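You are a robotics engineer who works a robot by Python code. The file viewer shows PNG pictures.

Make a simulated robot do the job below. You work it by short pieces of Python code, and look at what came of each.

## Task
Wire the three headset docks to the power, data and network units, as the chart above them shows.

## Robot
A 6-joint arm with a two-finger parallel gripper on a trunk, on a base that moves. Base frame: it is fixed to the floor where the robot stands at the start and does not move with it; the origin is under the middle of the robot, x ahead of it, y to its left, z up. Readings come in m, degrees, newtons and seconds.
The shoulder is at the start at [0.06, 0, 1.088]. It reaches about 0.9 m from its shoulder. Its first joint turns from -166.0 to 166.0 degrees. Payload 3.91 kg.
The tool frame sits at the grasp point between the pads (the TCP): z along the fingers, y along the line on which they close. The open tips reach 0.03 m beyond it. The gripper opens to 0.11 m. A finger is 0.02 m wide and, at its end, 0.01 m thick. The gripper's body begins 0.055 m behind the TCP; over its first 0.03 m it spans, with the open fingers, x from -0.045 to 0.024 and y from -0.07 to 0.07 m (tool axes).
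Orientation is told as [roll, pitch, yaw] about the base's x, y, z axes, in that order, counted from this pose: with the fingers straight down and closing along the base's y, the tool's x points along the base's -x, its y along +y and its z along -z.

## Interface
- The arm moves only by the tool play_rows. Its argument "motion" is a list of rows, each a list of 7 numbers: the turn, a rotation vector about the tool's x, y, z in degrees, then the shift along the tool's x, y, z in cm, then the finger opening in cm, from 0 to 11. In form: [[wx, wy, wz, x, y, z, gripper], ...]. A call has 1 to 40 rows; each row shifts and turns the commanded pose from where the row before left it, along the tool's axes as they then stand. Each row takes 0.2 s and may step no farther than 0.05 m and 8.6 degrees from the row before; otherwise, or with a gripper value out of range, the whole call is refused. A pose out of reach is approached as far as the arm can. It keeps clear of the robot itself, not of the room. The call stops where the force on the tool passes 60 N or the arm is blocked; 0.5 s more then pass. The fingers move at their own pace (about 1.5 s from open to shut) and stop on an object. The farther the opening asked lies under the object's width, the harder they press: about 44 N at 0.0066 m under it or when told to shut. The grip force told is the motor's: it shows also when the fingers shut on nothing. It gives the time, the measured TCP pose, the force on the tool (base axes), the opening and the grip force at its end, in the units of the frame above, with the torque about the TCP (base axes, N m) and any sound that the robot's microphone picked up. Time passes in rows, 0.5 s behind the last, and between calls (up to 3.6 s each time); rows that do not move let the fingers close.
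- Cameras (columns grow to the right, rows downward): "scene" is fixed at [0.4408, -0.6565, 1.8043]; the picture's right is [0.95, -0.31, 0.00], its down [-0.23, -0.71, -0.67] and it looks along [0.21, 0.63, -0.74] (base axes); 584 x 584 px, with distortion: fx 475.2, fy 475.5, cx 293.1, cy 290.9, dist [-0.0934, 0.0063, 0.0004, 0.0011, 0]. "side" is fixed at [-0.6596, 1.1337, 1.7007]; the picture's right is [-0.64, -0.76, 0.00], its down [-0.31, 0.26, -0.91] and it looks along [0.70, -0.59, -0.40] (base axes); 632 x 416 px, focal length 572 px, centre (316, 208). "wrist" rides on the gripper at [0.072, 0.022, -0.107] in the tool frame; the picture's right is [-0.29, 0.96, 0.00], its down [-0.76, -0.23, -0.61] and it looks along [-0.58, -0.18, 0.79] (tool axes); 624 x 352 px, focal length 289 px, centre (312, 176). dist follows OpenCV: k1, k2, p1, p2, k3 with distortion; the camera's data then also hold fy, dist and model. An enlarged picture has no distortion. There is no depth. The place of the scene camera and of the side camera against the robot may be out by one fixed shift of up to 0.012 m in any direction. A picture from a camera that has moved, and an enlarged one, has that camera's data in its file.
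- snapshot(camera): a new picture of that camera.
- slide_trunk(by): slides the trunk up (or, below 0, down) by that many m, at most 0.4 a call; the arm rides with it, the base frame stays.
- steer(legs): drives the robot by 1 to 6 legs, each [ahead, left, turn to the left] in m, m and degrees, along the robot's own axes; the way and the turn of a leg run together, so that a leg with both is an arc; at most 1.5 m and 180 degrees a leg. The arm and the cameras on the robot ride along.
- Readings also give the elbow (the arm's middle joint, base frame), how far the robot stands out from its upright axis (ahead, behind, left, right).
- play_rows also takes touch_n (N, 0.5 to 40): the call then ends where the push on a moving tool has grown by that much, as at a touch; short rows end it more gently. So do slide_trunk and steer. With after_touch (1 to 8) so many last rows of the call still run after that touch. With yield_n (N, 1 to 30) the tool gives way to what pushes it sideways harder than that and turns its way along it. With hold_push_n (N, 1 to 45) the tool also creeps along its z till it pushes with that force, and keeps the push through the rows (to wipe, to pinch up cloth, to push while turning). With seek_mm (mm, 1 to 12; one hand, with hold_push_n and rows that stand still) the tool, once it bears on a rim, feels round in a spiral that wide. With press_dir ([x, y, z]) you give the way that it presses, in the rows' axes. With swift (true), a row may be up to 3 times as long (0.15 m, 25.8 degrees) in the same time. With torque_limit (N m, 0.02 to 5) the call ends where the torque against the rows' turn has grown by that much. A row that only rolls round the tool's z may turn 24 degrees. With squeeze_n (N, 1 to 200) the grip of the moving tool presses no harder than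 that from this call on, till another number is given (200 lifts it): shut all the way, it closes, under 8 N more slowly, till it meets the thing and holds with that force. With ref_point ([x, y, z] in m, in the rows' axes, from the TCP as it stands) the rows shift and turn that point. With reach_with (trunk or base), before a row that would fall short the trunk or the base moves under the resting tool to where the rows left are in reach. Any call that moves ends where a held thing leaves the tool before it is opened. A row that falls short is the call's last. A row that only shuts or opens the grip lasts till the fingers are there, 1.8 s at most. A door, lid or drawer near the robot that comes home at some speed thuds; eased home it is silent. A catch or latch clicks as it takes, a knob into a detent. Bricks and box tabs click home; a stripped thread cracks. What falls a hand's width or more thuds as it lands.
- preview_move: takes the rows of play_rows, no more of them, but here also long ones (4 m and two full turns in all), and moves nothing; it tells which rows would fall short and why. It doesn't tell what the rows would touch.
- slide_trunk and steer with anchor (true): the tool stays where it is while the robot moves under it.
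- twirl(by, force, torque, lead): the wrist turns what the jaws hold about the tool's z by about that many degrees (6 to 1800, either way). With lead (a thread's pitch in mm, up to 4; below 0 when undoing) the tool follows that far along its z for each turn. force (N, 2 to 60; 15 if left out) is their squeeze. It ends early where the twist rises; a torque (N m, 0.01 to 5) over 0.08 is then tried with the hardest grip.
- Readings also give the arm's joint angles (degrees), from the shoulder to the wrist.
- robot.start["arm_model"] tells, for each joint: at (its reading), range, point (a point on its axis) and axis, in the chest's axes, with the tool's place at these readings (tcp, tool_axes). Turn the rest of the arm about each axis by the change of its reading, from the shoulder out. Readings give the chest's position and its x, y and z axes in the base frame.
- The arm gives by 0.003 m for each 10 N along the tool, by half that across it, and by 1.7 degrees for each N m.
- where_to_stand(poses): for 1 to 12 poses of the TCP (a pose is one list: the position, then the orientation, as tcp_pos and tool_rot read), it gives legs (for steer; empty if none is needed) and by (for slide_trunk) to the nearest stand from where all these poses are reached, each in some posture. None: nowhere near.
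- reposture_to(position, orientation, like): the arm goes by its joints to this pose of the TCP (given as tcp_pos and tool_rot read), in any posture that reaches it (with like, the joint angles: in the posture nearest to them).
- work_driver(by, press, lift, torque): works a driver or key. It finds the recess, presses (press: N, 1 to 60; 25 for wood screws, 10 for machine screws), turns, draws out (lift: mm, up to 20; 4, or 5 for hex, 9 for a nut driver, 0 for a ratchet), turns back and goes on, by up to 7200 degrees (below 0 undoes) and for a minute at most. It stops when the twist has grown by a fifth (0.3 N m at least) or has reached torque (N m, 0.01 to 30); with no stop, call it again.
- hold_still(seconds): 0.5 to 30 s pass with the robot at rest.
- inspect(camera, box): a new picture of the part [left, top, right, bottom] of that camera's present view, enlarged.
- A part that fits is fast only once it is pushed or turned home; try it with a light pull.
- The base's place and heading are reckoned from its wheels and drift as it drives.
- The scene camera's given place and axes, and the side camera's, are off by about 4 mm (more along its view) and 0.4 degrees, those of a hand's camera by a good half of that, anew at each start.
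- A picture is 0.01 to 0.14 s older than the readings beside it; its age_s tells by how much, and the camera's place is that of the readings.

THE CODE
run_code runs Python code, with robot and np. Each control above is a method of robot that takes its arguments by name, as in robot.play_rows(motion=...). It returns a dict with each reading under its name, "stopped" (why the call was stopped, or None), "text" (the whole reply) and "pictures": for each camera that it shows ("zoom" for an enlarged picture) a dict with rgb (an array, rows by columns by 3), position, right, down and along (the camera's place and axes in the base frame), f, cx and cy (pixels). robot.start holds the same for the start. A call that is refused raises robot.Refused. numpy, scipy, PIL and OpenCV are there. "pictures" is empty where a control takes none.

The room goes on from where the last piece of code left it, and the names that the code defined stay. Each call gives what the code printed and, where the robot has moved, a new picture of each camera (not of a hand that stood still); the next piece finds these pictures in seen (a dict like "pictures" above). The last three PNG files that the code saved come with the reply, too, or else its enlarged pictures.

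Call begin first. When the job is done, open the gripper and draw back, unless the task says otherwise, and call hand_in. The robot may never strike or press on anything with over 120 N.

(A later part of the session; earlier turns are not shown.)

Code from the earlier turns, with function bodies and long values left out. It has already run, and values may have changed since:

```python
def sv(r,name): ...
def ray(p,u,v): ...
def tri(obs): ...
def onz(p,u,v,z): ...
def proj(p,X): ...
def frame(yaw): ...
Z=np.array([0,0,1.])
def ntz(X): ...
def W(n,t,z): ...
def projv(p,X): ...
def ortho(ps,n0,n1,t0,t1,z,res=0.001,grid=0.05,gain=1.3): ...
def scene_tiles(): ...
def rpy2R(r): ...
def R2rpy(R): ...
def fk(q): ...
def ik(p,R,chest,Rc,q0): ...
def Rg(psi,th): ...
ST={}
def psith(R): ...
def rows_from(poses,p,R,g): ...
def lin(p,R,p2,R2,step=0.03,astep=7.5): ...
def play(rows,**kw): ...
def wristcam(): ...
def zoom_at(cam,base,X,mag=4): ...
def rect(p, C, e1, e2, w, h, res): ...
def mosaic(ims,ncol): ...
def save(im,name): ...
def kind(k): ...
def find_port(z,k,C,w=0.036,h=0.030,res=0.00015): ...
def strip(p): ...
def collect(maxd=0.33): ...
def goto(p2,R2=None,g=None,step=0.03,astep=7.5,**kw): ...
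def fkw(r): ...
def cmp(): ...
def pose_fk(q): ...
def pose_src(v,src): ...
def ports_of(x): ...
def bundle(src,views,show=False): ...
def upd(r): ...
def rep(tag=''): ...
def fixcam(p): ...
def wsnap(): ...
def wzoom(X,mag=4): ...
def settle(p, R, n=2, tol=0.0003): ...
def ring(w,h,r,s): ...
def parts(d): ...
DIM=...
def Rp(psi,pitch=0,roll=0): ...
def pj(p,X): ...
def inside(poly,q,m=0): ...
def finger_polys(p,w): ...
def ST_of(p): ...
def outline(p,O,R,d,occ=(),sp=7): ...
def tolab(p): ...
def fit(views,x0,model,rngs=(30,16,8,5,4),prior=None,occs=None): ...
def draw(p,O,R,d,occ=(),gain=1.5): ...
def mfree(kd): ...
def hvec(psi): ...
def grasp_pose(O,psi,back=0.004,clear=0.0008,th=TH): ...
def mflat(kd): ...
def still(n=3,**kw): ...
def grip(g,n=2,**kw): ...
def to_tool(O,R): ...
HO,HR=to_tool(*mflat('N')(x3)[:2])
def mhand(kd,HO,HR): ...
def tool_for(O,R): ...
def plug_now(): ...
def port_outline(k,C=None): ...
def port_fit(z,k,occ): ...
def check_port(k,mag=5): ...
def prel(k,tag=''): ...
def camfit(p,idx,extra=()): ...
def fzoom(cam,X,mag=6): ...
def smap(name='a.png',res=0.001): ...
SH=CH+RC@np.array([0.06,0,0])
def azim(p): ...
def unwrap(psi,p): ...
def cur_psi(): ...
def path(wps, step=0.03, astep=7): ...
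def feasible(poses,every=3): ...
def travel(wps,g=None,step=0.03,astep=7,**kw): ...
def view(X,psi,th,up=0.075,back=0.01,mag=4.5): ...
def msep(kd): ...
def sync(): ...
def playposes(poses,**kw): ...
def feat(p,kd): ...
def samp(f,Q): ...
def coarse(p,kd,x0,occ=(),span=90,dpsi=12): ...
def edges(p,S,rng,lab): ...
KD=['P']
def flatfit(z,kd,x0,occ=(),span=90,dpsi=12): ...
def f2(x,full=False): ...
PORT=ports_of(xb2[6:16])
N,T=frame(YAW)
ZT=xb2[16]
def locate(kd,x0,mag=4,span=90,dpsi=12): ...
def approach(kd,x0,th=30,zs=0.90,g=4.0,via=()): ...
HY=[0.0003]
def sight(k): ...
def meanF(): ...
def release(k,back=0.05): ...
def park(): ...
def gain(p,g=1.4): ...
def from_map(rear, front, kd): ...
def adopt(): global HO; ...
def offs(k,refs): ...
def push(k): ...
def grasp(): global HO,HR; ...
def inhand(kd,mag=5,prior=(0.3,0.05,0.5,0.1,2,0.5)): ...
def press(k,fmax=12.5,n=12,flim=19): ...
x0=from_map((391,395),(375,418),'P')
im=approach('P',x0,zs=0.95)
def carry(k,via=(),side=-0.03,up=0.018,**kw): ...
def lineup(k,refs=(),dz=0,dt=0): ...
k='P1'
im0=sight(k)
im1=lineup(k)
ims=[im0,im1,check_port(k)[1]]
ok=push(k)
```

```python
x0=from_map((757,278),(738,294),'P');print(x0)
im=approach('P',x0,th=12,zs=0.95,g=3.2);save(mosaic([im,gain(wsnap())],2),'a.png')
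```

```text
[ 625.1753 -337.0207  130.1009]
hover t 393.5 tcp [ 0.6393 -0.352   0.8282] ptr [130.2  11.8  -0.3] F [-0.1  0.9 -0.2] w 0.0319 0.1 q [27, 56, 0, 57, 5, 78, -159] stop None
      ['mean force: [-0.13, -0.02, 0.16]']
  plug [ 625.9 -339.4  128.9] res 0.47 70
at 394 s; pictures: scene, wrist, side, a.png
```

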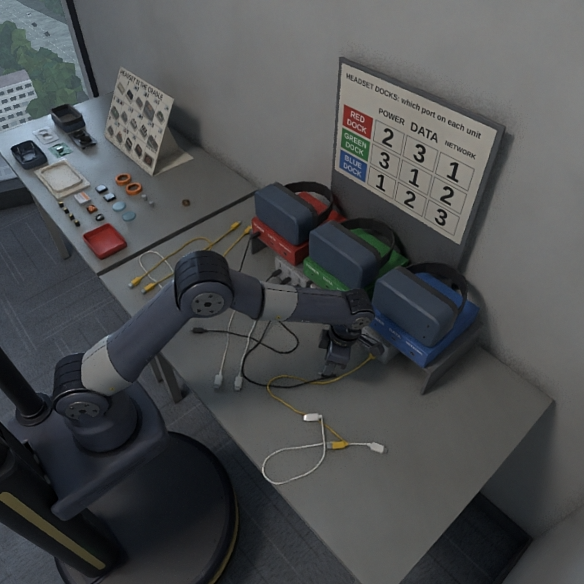

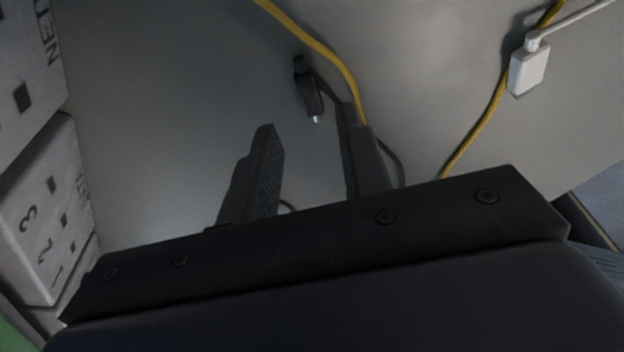

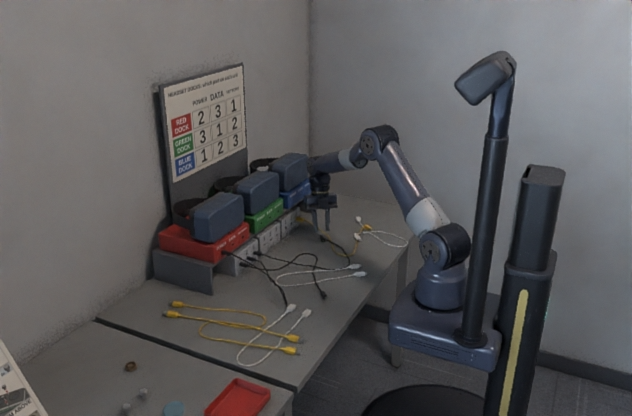

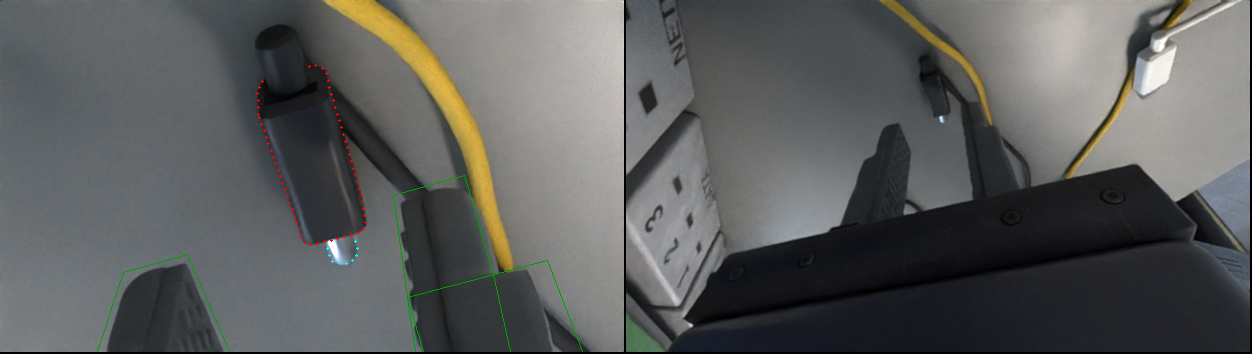

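```python
def quickgrab(clear=0.005,extra=1.0,back=0.002):
    global HO,HR
    kd=ST['kd'];x=ST['x'];th=ST['th'];ST['g']=DIM[kd]['w']/10+extra
    p,R=grasp_pose(mflat(kd)(x)[0],x[2],back=back,clear=clear,th=th)
    goto(p+0.016*Z,R,step=0.01);still();settle(p+0.016*Z,R,1)
    goto(p,R,step=0.003,touch_n=3);rep('down')
    grip(0,1);still(2);rep('closed');O=mflat(kd)(x)[0];HO=ST['R'].T@(O-ST['p']);HO[1]=HY[0];HR=Rg(0,th).T@Rp(0)
def put(kd,n,t,psi,via=(),hz=0.06):
    th=ST['th'];p,R=tool_for(W(n,t,ZT+DIM[kd]['h']/2000+0.0008),Rp(psi))
    travel([*via,(p+hz*Z,psi,th),(p+0.01*Z,psi,th)],step=0.012,astep=5,touch_n=4)
    if ST['short']: rep();raise RuntimeError('stopped')
    goto(p,R,step=0.002,touch_n=3);grip(DIM[kd]['w']/10+1.2,3);rep('put');goto(ST['cp']+0.05*Z,step=0.015)
quickgrab(0.0048)
save(gain(wzoom(plug_now()[0],3)),'b.png')
assert ST['w']>0.008
goto(ST['cp']+0.035*Z,step=0.007)
put('P',0.592,-0.44,-35,via=[(W(0.615,-0.385,0.84),60,12)],hz=0.035)
park();smap();
```

```text
down t 397.0 tcp [ 0.6373 -0.3539  0.7976] ptr [128.7  12.3  -0.2] F [-0.3 -0.6  0.4] w 0.0216 0.0 q [28, 59, 0, 58, 5, 75, -158] stop None
closed t 398.2 tcp [ 0.6374 -0.3544  0.7976] ptr [128.8  12.4  -0. ] F [0.3 0.9 1.4] w 0.0108 44.0 q [28, 59, 0, 58, 5, 75, -158] stop None
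      ['mean force: [0.07, 0.01, 0.55]']
put t 410.1 tcp [ 0.5774 -0.4301  0.7974] ptr [-35.2  11.8   0.4] F [-0.7 -0.4  0.6] w 0.0239 0.1 q [36, 47, 0, 82, 1, 40, -1] stop None
      ['mean force: [0.1, -0.1, 0.1]']
at 415 s; pictures: scene, wrist, side, b.png, a.png
```

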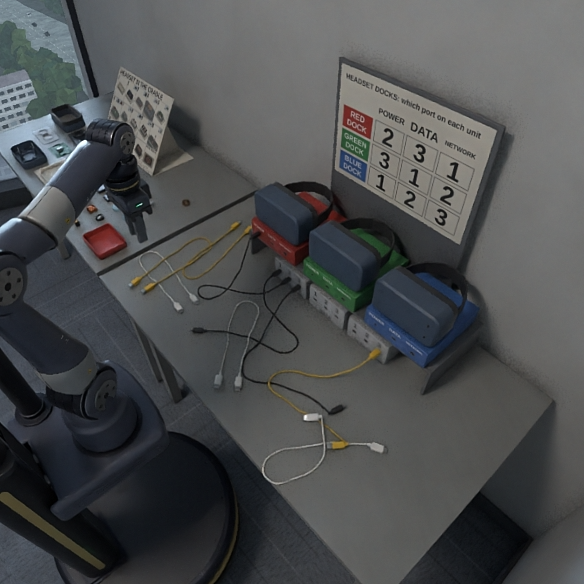

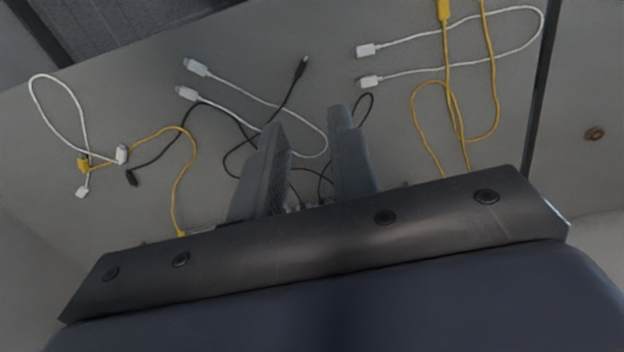

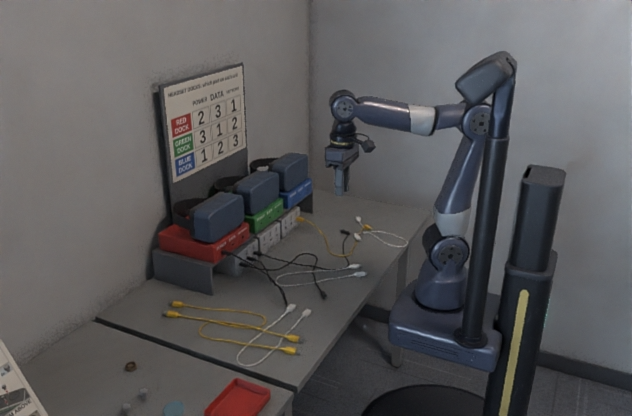

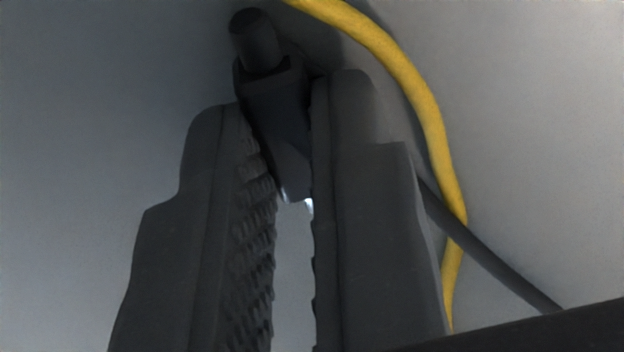

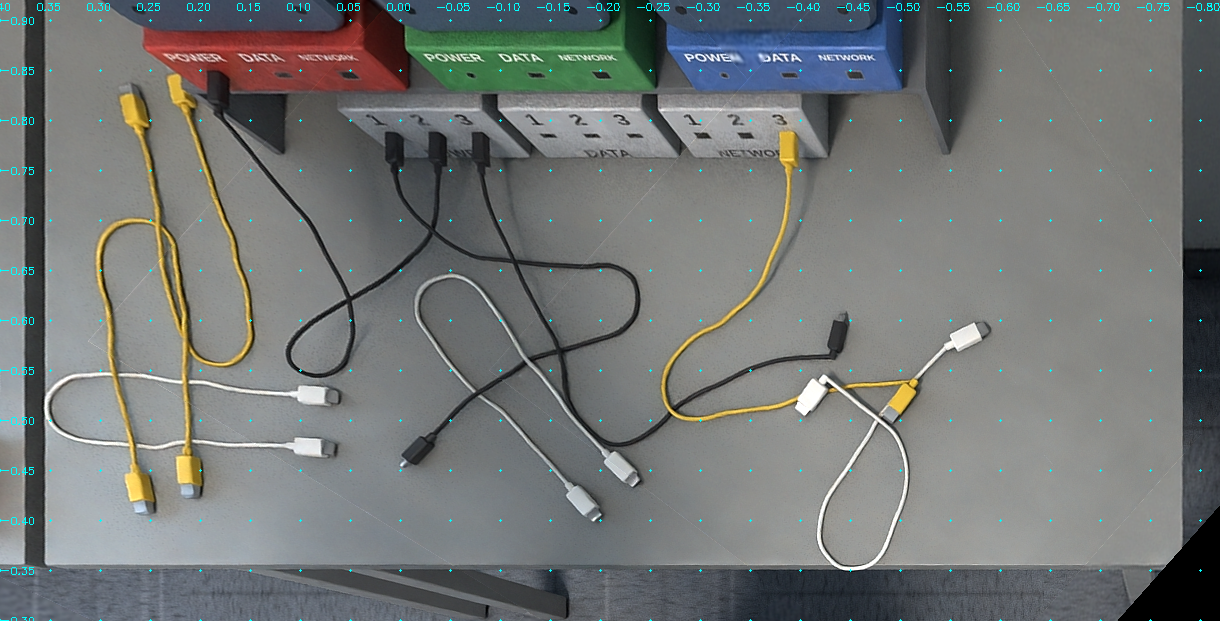

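```python
travel([(W(0.52,-0.45,0.98),0,5),(W(0.53,-0.47,0.88),0,0)],g=11);still()
z=wzoom(W(0.53,-0.48,ZT),2);save(gain(z),'a.png')
save(mosaic([gain(fzoom('side',W(0.52,-0.47,ZT),9))],1),'b.png')
```

```text
at 421 s; pictures: scene, wrist, side, a.png, b.png
```

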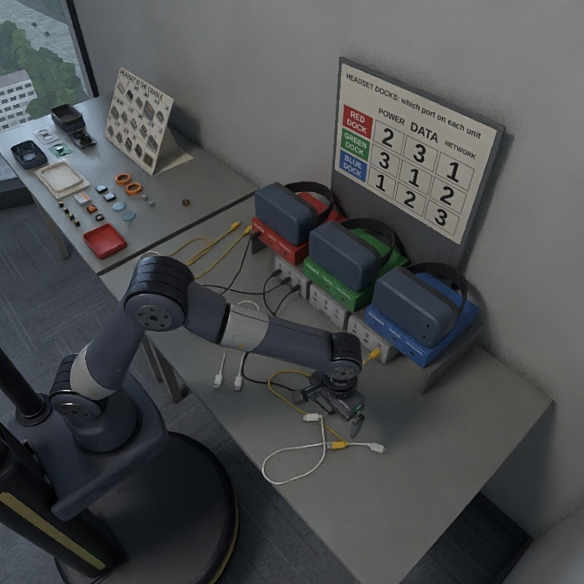

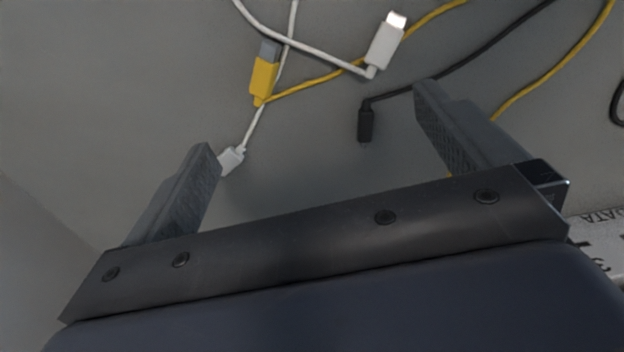

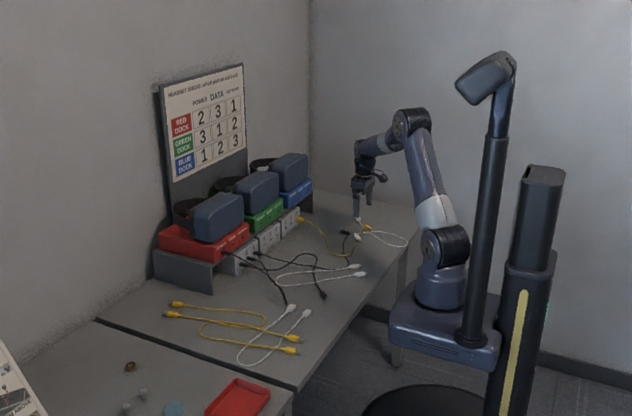

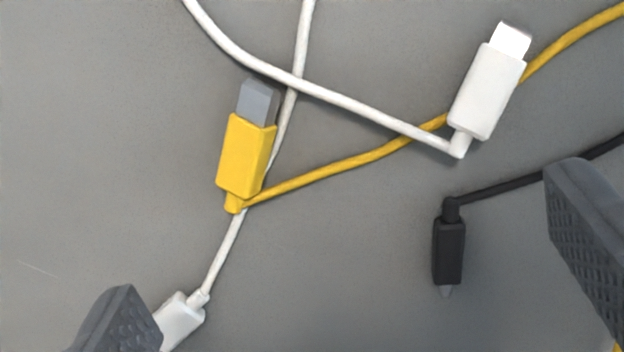

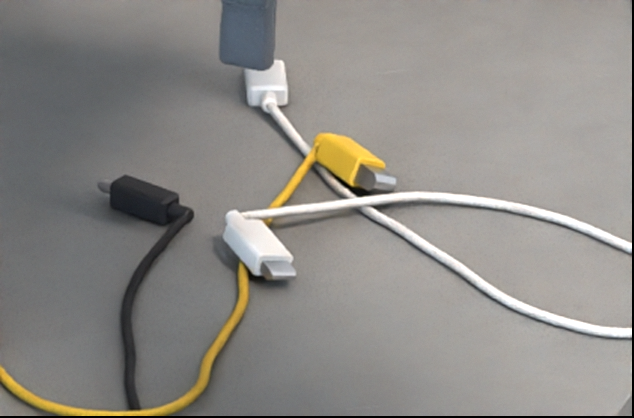

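```python
a=ntz(onz(z,462,128,ZT+0.012));b=ntz(onz(z,508,55,ZT+0.010));d=b-a;print(a,b,np.degrees(np.arctan2(d[1],d[0])))
x0=from_map((820,384),(806,407),'D');print(x0)
im=approach('D',x0,th=12,zs=0.90,g=3.4);save(mosaic([im,gain(wsnap())],2),'a.png')
```

```text
[ 0.5335 -0.4237  0.7732] [ 0.5148 -0.4045  0.7712] 134.31335867005396
[ 512.7975 -405.8767  148.6713]
  infeasible at 33 [ 0.5299 -0.4163  0.8523] [ 38.  47.   0.  70.  -0.  76. 172.] 1.14
  infeasible at 34 [ 0.5299 -0.4163  0.8285] [ 38.  48.   0.  72.  -0.  72. 172.] 1.11
Traceback (most recent call last):
  File "code54", line 4, in <module>
    im=approach('D',x0,th=12,zs=0.90,g=3.4);save(mosaic([im,gain(wsnap())],2),'a.png')
  File "code30", line 12, in approach
    travel([(c,ps0,min(th0,15)),*via,(top,ps,15),(p+0.035*Z,ps,th)],g=g);still();sync();rep('hover')
    ~~~~~~^^^^^^^^^^^^^^^^^^^^^^^^^^^^^^^^^^^^^^^^^^^^^^^^^^^^^^^^^^^^^^
  File "code23", line 40, in travel
    if not feasible(po): raise RuntimeError('path infeasible')
                         ^^^^^^^^^^^^^^^^^^^^^^^^^^^^^^^^^^^^^
RuntimeError: path infeasible
at 421 s; pictures: none, as the robot has not moved
```

```python
def vhover(kd,x0,gpsi,g=3.4,zs=0.90):
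    c=mflat(kd)(x0)[0]-0.0137*hvec(x0[2]);p=c.copy();p[2]=ZT+0.03+0.04;ps=unwrap(gpsi,p+0.1*hvec(gpsi))
    c0=ST['cp'].copy();ps0,th0=cur_psi();c0[2]=max(c0[2],zs);top=p.copy();top[2]=zs
    travel([(c0,ps0,min(th0,10)),(top,ps,0),(p,ps,0)],g=g);still();sync();rep('hover')
    return wzoom(c,3.5),c
def vgrab(c,gpsi,clear,g):
    ps=unwrap(gpsi,c+0.1*hvec(gpsi));p=c.copy();p[2]=ZT+0.03+clear;ST['g']=g
    goto(p+0.02*Z,Rg(ps,0),step=0.01);still();settle(p+0.02*Z,Rg(ps,0),1)
    goto(p,step=0.003,touch_n=3);rep('down');grip(0,1);still(2);rep('closed');ST['clear']=ST['p'][2]-ZT-0.03
def vput(n,t,gpsi,via=(),hz=0.05,dz=0,g=3.0):
    p=W(n,t,ZT+0.03+ST['clear']+dz+0.0005)
    travel([*via,(p+hz*Z,gpsi,0),(p+0.01*Z,gpsi,0)],step=0.012,astep=5,touch_n=4)
    if ST['short']: rep();raise RuntimeError('stopped')
    goto(p,step=0.002,touch_n=2.5);grip(g,3);rep('put');goto(ST['cp']+0.05*Z,step=0.015)
x0=np.array([514.8,-404.5,140])
z,c=vhover('D',x0,-40)
KD[0]='D';m=lambda x:(W(x[0]/1000,x[1]/1000,ZT+0.0075),Rp(x[2],x[3],x[4]),DIM['D'])
x1=coarse(z,'D',x0,finger_polys(z,ST['w']));x,e,n=fit([z],[*x1,0,0],m,rngs=(20,12,8,5,4),prior=[5,5,10,10,10]);print(x,e,n)
save(draw(z,*m(x),finger_polys(z,ST['w'])),'a.png')
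```

```text
hover t 424.9 tcp [ 0.5267 -0.4129  0.8313] ptr [-40.3  -0.1   0.3] F [-0.4  0.4 -0.1] w 0.034 0.1 q [38, 42, 0, 83, 0, 56, 2] stop None
      ['mean force: [0.05, 0.03, -0.18]']
[ 514.6848 -404.4134  140.4374  -10.5328  -16.7571] 0.34505315570084955 87
at 425 s; pictures: scene, wrist, side, a.png
```

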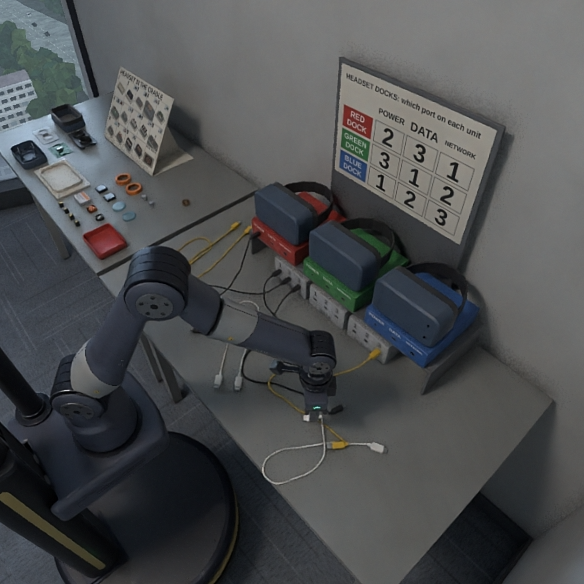

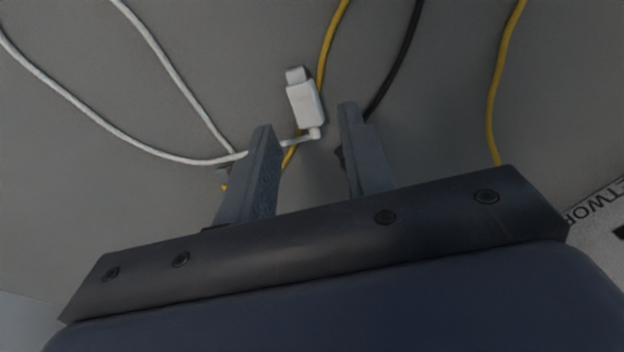

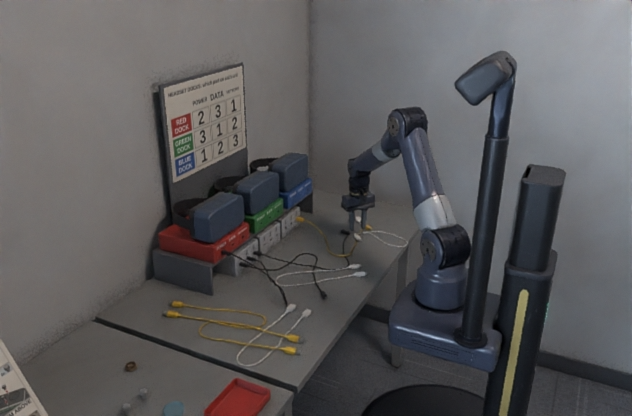

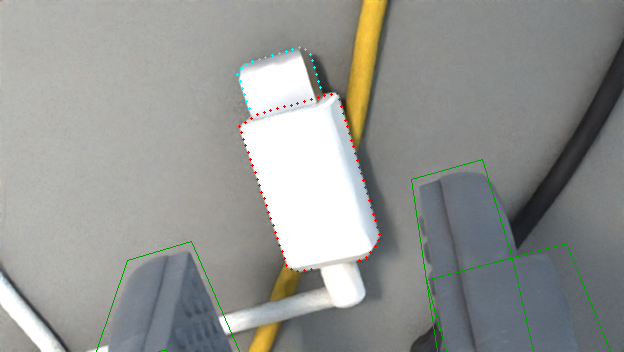

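```python
c=m(x)[0]-0.012*m(x)[1][:,0]
vgrab(c,-39.6,0.0052,2.9);save(gain(wzoom(c,3)),'b.png')
assert ST['w']>0.012
goto(ST['cp']+0.05*Z,step=0.007)
vput(0.45,-0.655,-170,via=[(W(0.50,-0.52,0.88),-90,0)],dz=-0.0015)
park();smap();
```

```text
down t 428.8 tcp [ 0.5237 -0.4124  0.7963] ptr [-39.2   0.3  -0.4] F [-1.2  0.3 -0.1] w 0.0289 0.1 q [38, 45, 0, 85, 0, 50, 2] stop None
closed t 430.1 tcp [ 0.524  -0.4127  0.7967] ptr [-39.3   0.3  -0.4] F [ 0.7 -0.5 -0.9] w 0.0161 44.4 q [38, 45, 0, 84, 0, 50, 2] stop None
      ['mean force: [-0.49, -0.12, -0.3]']
put t 447.1 tcp [ 0.4512 -0.6556  0.7974] ptr [-169.5   -0.     0.1] F [-0.  -0.1  0.5] w 0.0299 0.0 q [61, 63, 0, 48, 0, 69, 109] stop None
      ['mean force: [-0.15, -0.04, 0.17]']
at 455 s; pictures: scene, wrist, side, b.png, a.png
```

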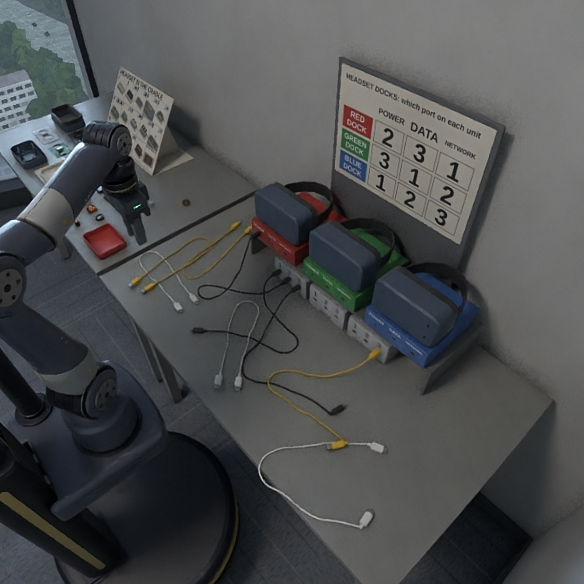

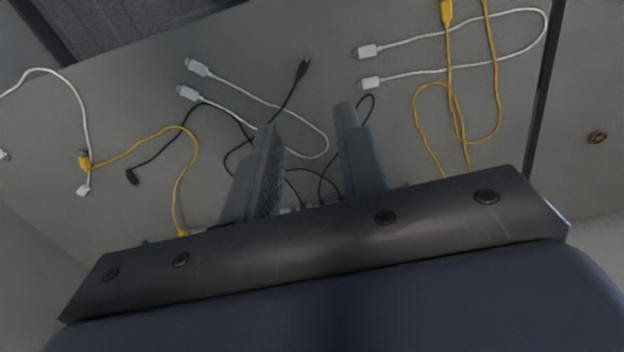

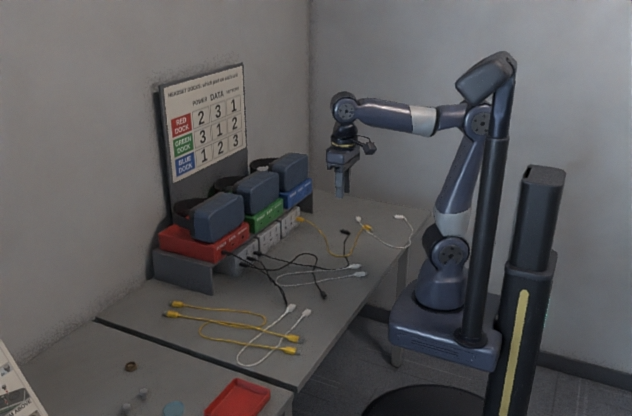

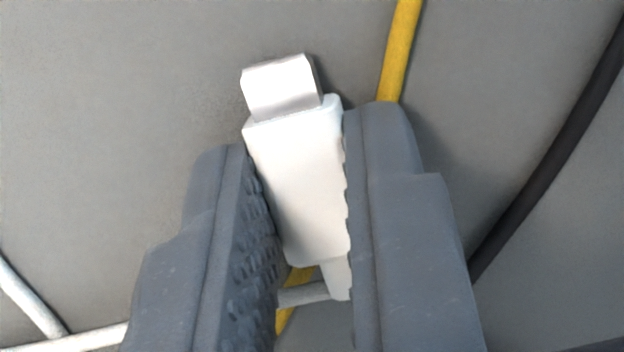

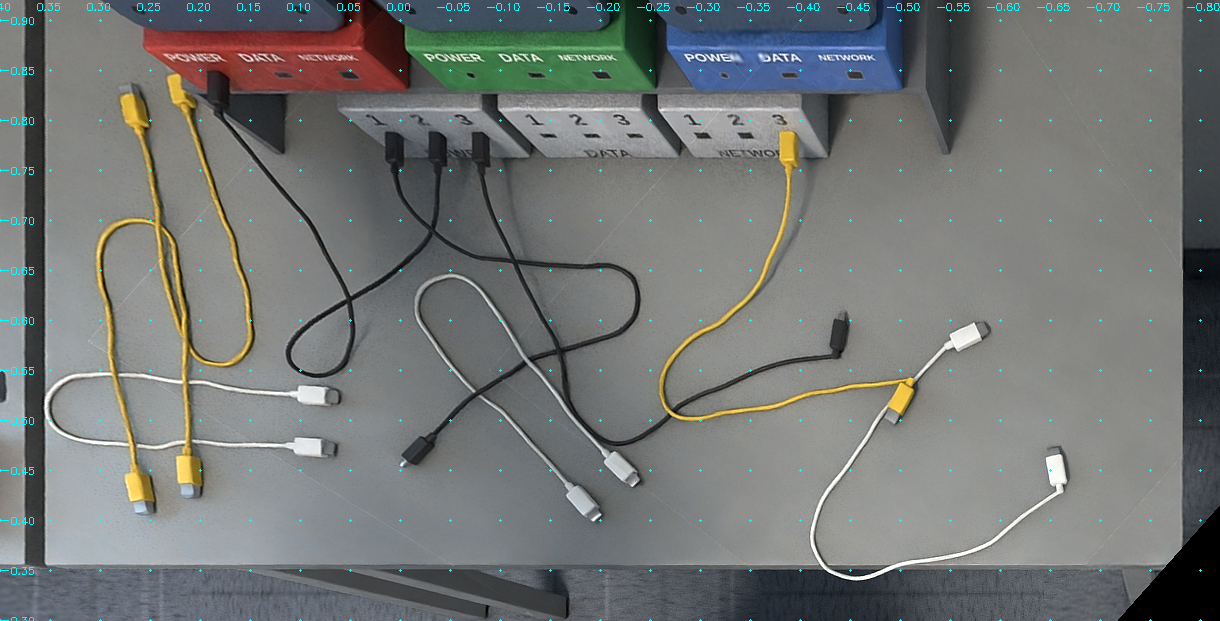

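```python
x0=from_map((908,386),(895,410),'N');print(x0)
z,c=vhover('N',x0,-30,zs=0.93)
KD[0]='N';m=lambda x:(W(x[0]/1000,x[1]/1000,ZT+0.0085),Rp(x[2],x[3],x[4]),DIM['N'])
x1=coarse(z,'N',x0,finger_polys(z,ST['w']));ims=[]
for r0 in (25,-25,65):
    x,e,n=fit([z],[*x1,0,r0],m,rngs=(20,12,8,5,4),prior=[5,5,10,10,20]);print(x,e,n);ims.append(draw(z,*m(x),finger_polys(z,ST['w']),1.2))
save(mosaic(ims,2),'a.png')
```

```text
[ 509.9537 -494.9749  151.5571]
hover t 462.0 tcp [ 0.5229 -0.5022  0.8331] ptr [-29.7   0.5  -0.2] F [-0.2 -0.   0.1] w 0.0339 0.1 q [46, 48, 0, 70, 0, 61, -16] stop None
      ['mean force: [0.14, 0.17, 0.05]']
[ 508.7937 -495.7149  151.3201   -7.264    61.7381] 0.30307128473028616 94
[ 511.1045 -497.0597  150.8709   -4.0258  -14.8382] 0.2801857822390126 85
[ 508.9186 -495.8032  150.9184   -4.8259   61.1325] 0.280827463519443 93
at 462 s; pictures: scene, wrist, side, a.png
```

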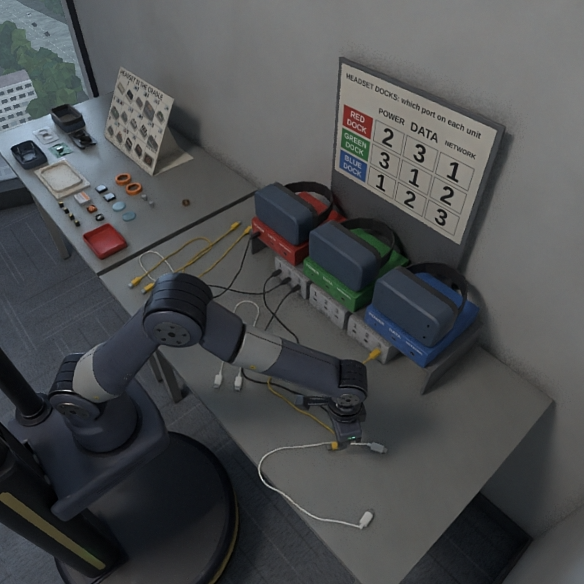

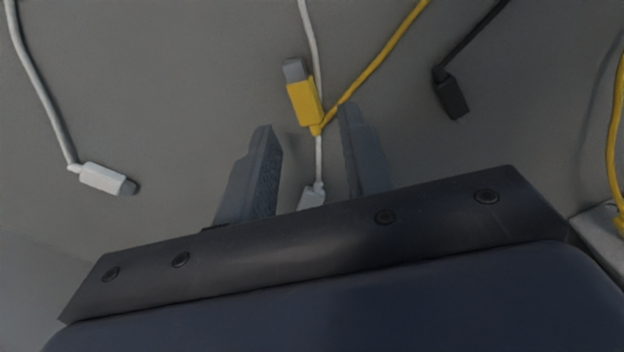

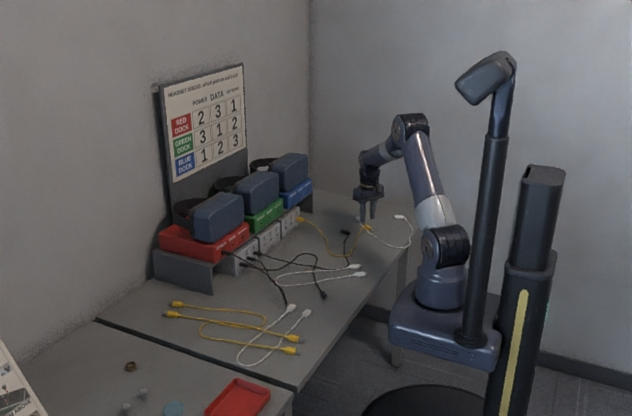

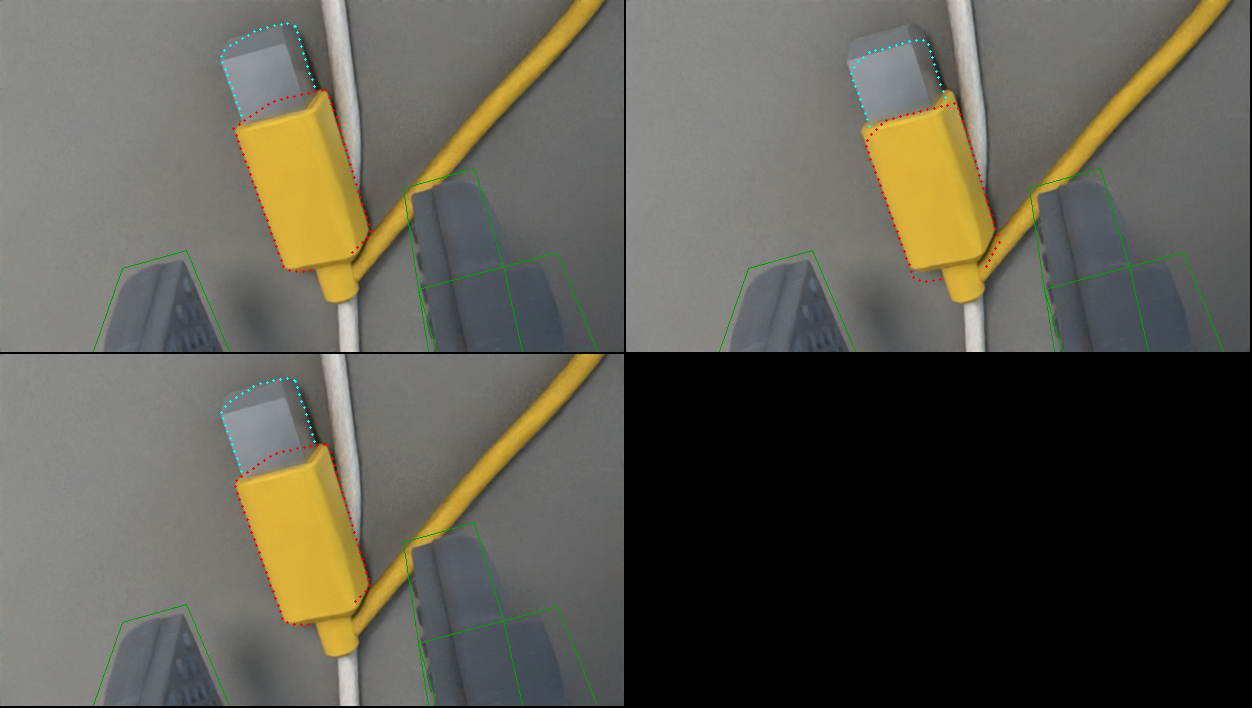

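```python
O=W(0.5093,-0.496,ZT+0.008);c=O-0.009*hvec(151)
vgrab(c,-29,0.0055,2.7);save(gain(wzoom(c,3)),'b.png')
assert ST['w']>0.010
goto(ST['cp']+0.06*Z,step=0.007)
vput(0.655,-0.525,-190,via=[(W(0.58,-0.52,0.89),-100,0)],dz=-0.0015)
park();smap();
```

```text
down t 466.0 tcp [ 0.5175 -0.4993  0.7966] ptr [-28.7  -0.1  -0. ] F [-0.6 -0.4 -0.5] w 0.0269 0.1 q [46, 51, 0, 72, 0, 57, -17] stop None
closed t 467.3 tcp [ 0.517  -0.4988  0.7952] ptr [-28.7  -0.2  -0. ] F [0.  0.  0.5] w 0.0139 44.1 q [46, 51, 0, 72, 0, 57, -17] stop None
      ['mean force: [0.14, -0.15, 0.08]']
  RESYNC stopped in row 6: the force on the tool changed by as much a [-0.0002  0.0013  0.002 ] 0.6
put t 480.8 tcp [ 0.6552 -0.524   0.7956] ptr [170.5   0.4  -0.3] F [ 0.1 -0.3  0.1] w 0.0299 0.1 q [39, 70, 0, 34, 0, 77, 151] stop None
      ['mean force: [-0.12, -0.29, 0.1]']
  infeasible at 3 [ 0.62   -0.5237  0.98  ] [ 39.  68.   0.   8.  -6. 115. 149.] 0.06
Traceback (most recent call last):
  File "code58", line 7, in <module>
    park();smap();
    ~~~~^^
  File "code33", line 5, in park
    travel([(W(*n),ps0,12),(W(0.40,0.02,1.15),0,0)],step=0.045,astep=8)
    ~~~~~~^^^^^^^^^^^^^^^^^^^^^^^^^^^^^^^^^^^^^^^^^^^^^^^^^^^^^^^^^^^^^
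  File "code23", line 40, in travel
    if not feasible(po): raise RuntimeError('path infeasible')
                         ^^^^^^^^^^^^^^^^^^^^^^^^^^^^^^^^^^^^^
RuntimeError: path infeasible
at 482 s; pictures: scene, wrist, side, b.png
```

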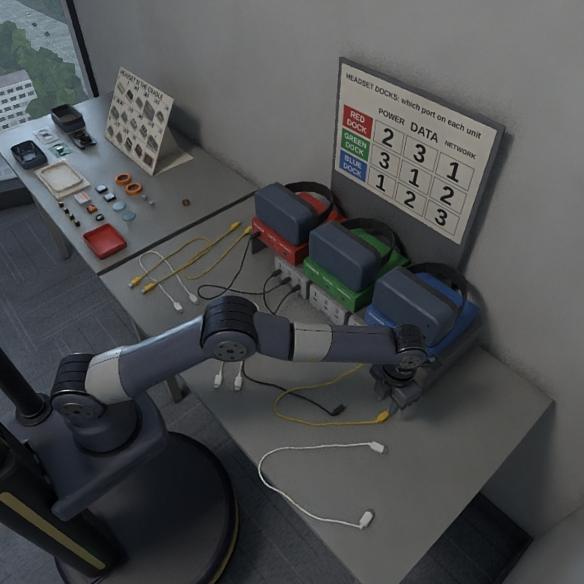

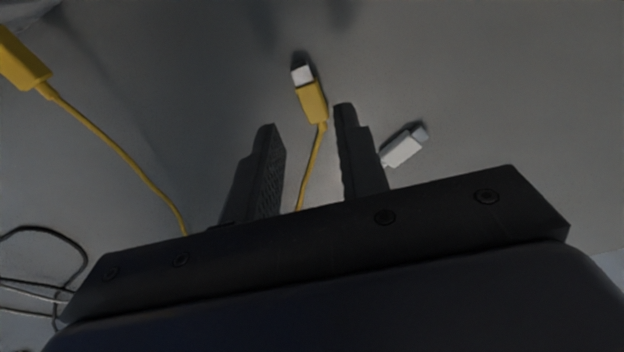

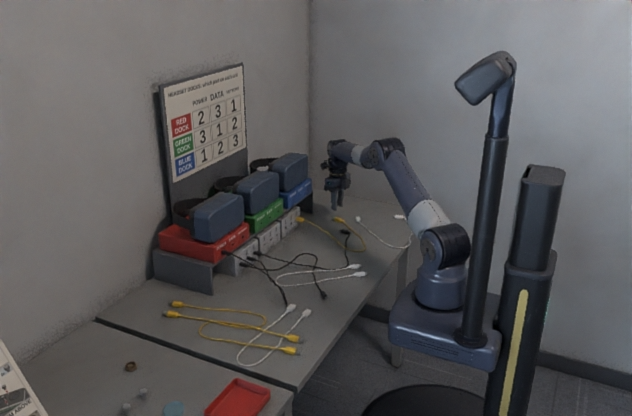

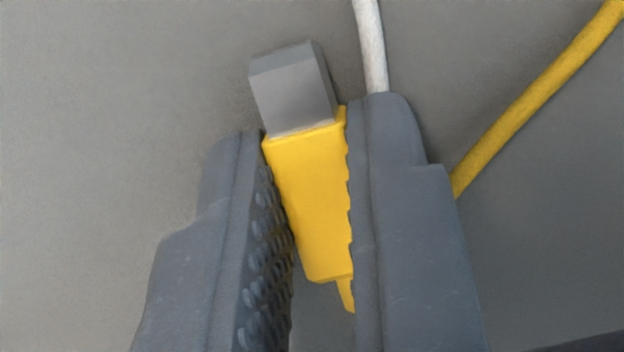

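```python
sync();x0=np.array([664.,-526,-10]);z=wzoom(W(0.652,-0.523,ZT+0.006),4)
KD[0]='N';m=lambda x:(W(x[0]/1000,x[1]/1000,ZT+0.007),Rp(x[2],x[3],x[4]),DIM['N'])
x1=coarse(z,'N',x0,finger_polys(z,ST['w']));ims=[]
for r0 in (0,90):
    x,e,n=fit([z],[*x1,0,r0],m,rngs=(20,12,8,5,4),prior=[5,5,10,3,10]);print(x,e,n);ims.append(draw(z,*m(x),finger_polys(z,ST['w']),1.7))
ims+=[gain(fzoom('side',W(0.652,-0.523,ZT+0.006),14)),gain(fzoom('scene',W(0.652,-0.523,ZT+0.006),14))]
save(mosaic(ims,2),'a.png')
def park():
    c=ST['cp'].copy();c[2]=max(c[2],0.90);ps0,th0=cur_psi();n=ntz(c);n[0]=min(n[0],0.62)
    d=ntz(W(*n)-SH)[:2];r=np.linalg.norm(d)
    if r>0.52: n[:2]-=d*(1-0.52/r)
    n[2]=max(n[2],0.98)
    travel([(c,ps0,min(th0,20)),(W(*n),ps0,min(th0,10)),(W(0.40,0.02,1.15),0,0)],step=0.045,astep=8)
```

```text
[ 658.6035 -523.509    -8.5771   18.2152   -3.4789] 0.4075992717094413 81
[ 663.5893 -524.0384   -5.3526   -1.2248   75.3684] 0.4082679516313192 89
at 482 s; pictures: scene, wrist, side, a.png
```

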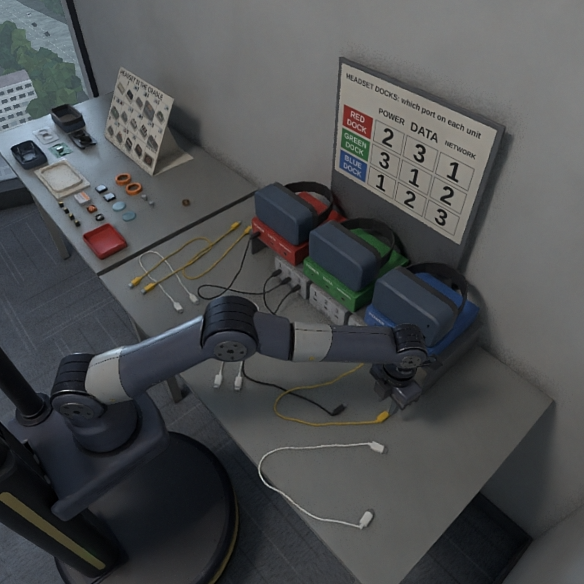

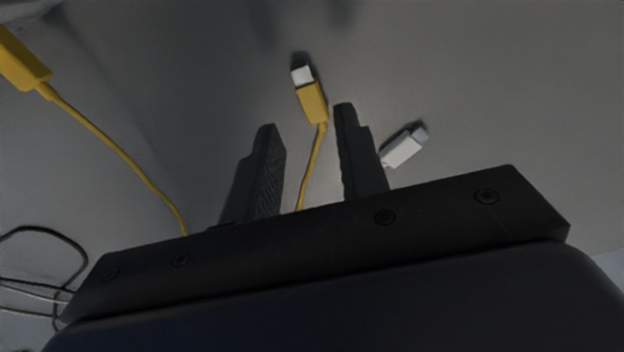

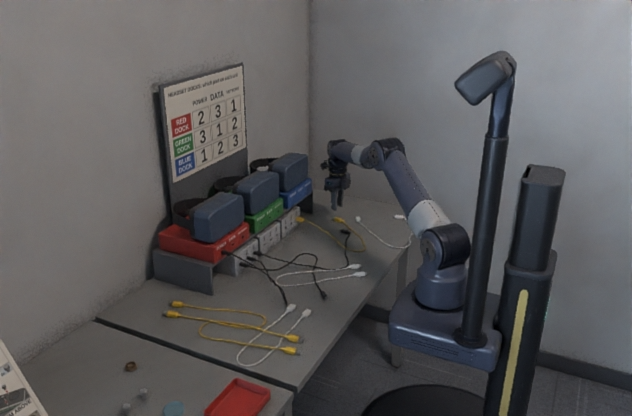

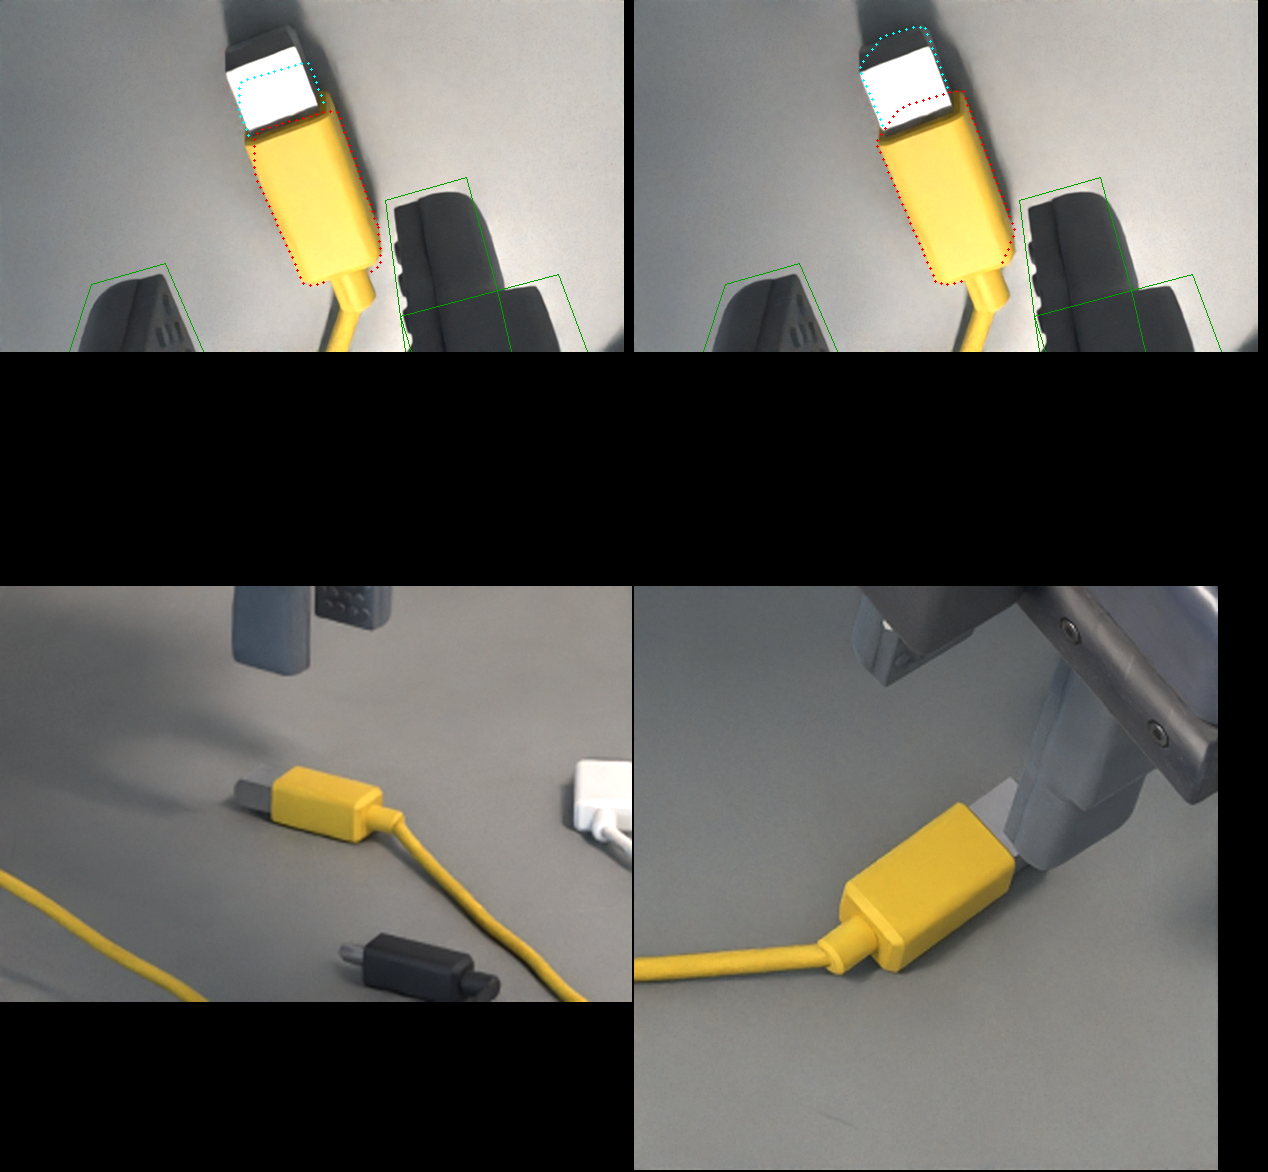

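```python
travel([(W(0.60,-0.50,0.88),-185,0)])
im=approach('N',[663.5,-524,-7],zs=0.88);ims=grasp();save(mosaic([im]+ims,2),'a.png')
```

```text
hover t 491.5 tcp [ 0.6362 -0.5217  0.8284] ptr [-7.4 30.  -0.1] F [ 0.3  0.3 -0.6] w 0.0396 0.0 q [45, 53, 0, 67, 29, 39, -57] stop None
      ['mean force: [0.04, 0.05, 0.44]']
  plug [ 663.5 -524.9   -5.9] res 0.48 83
  plug [ 663.3 -524.1   -5.8] res 0.41 95
down t 495.9 tcp [ 0.6365 -0.5223  0.7926] ptr [-6.  30.1 -0.3] F [-0.7 -0.1  0.7] w 0.0289 0.0 q [46, 57, 0, 67, 32, 36, -62] stop None
      ['mean force: [-0.25, -0.3, -0.18]']
  plug [ 663.5 -524.9   -5.9] res 0.44 96
closed t 497.1 tcp [ 0.6361 -0.5217  0.793 ] ptr [-6.1 30.  -0.2] F [-0.  -0.5  0.2] w 0.0136 43.6 q [46, 57, 0, 67, 32, 36, -62] stop None
      ['mean force: [-0.03, 0.15, 0.05]']
  in hand [-11.    0.3  35.6]
  in-hand shift (along,left,up,yaw,pitch,roll) [-0.1 -0.2  0.3  0.   0.6 -0.2] res 0.32 45
at 499 s; pictures: scene, wrist, side, a.png
```

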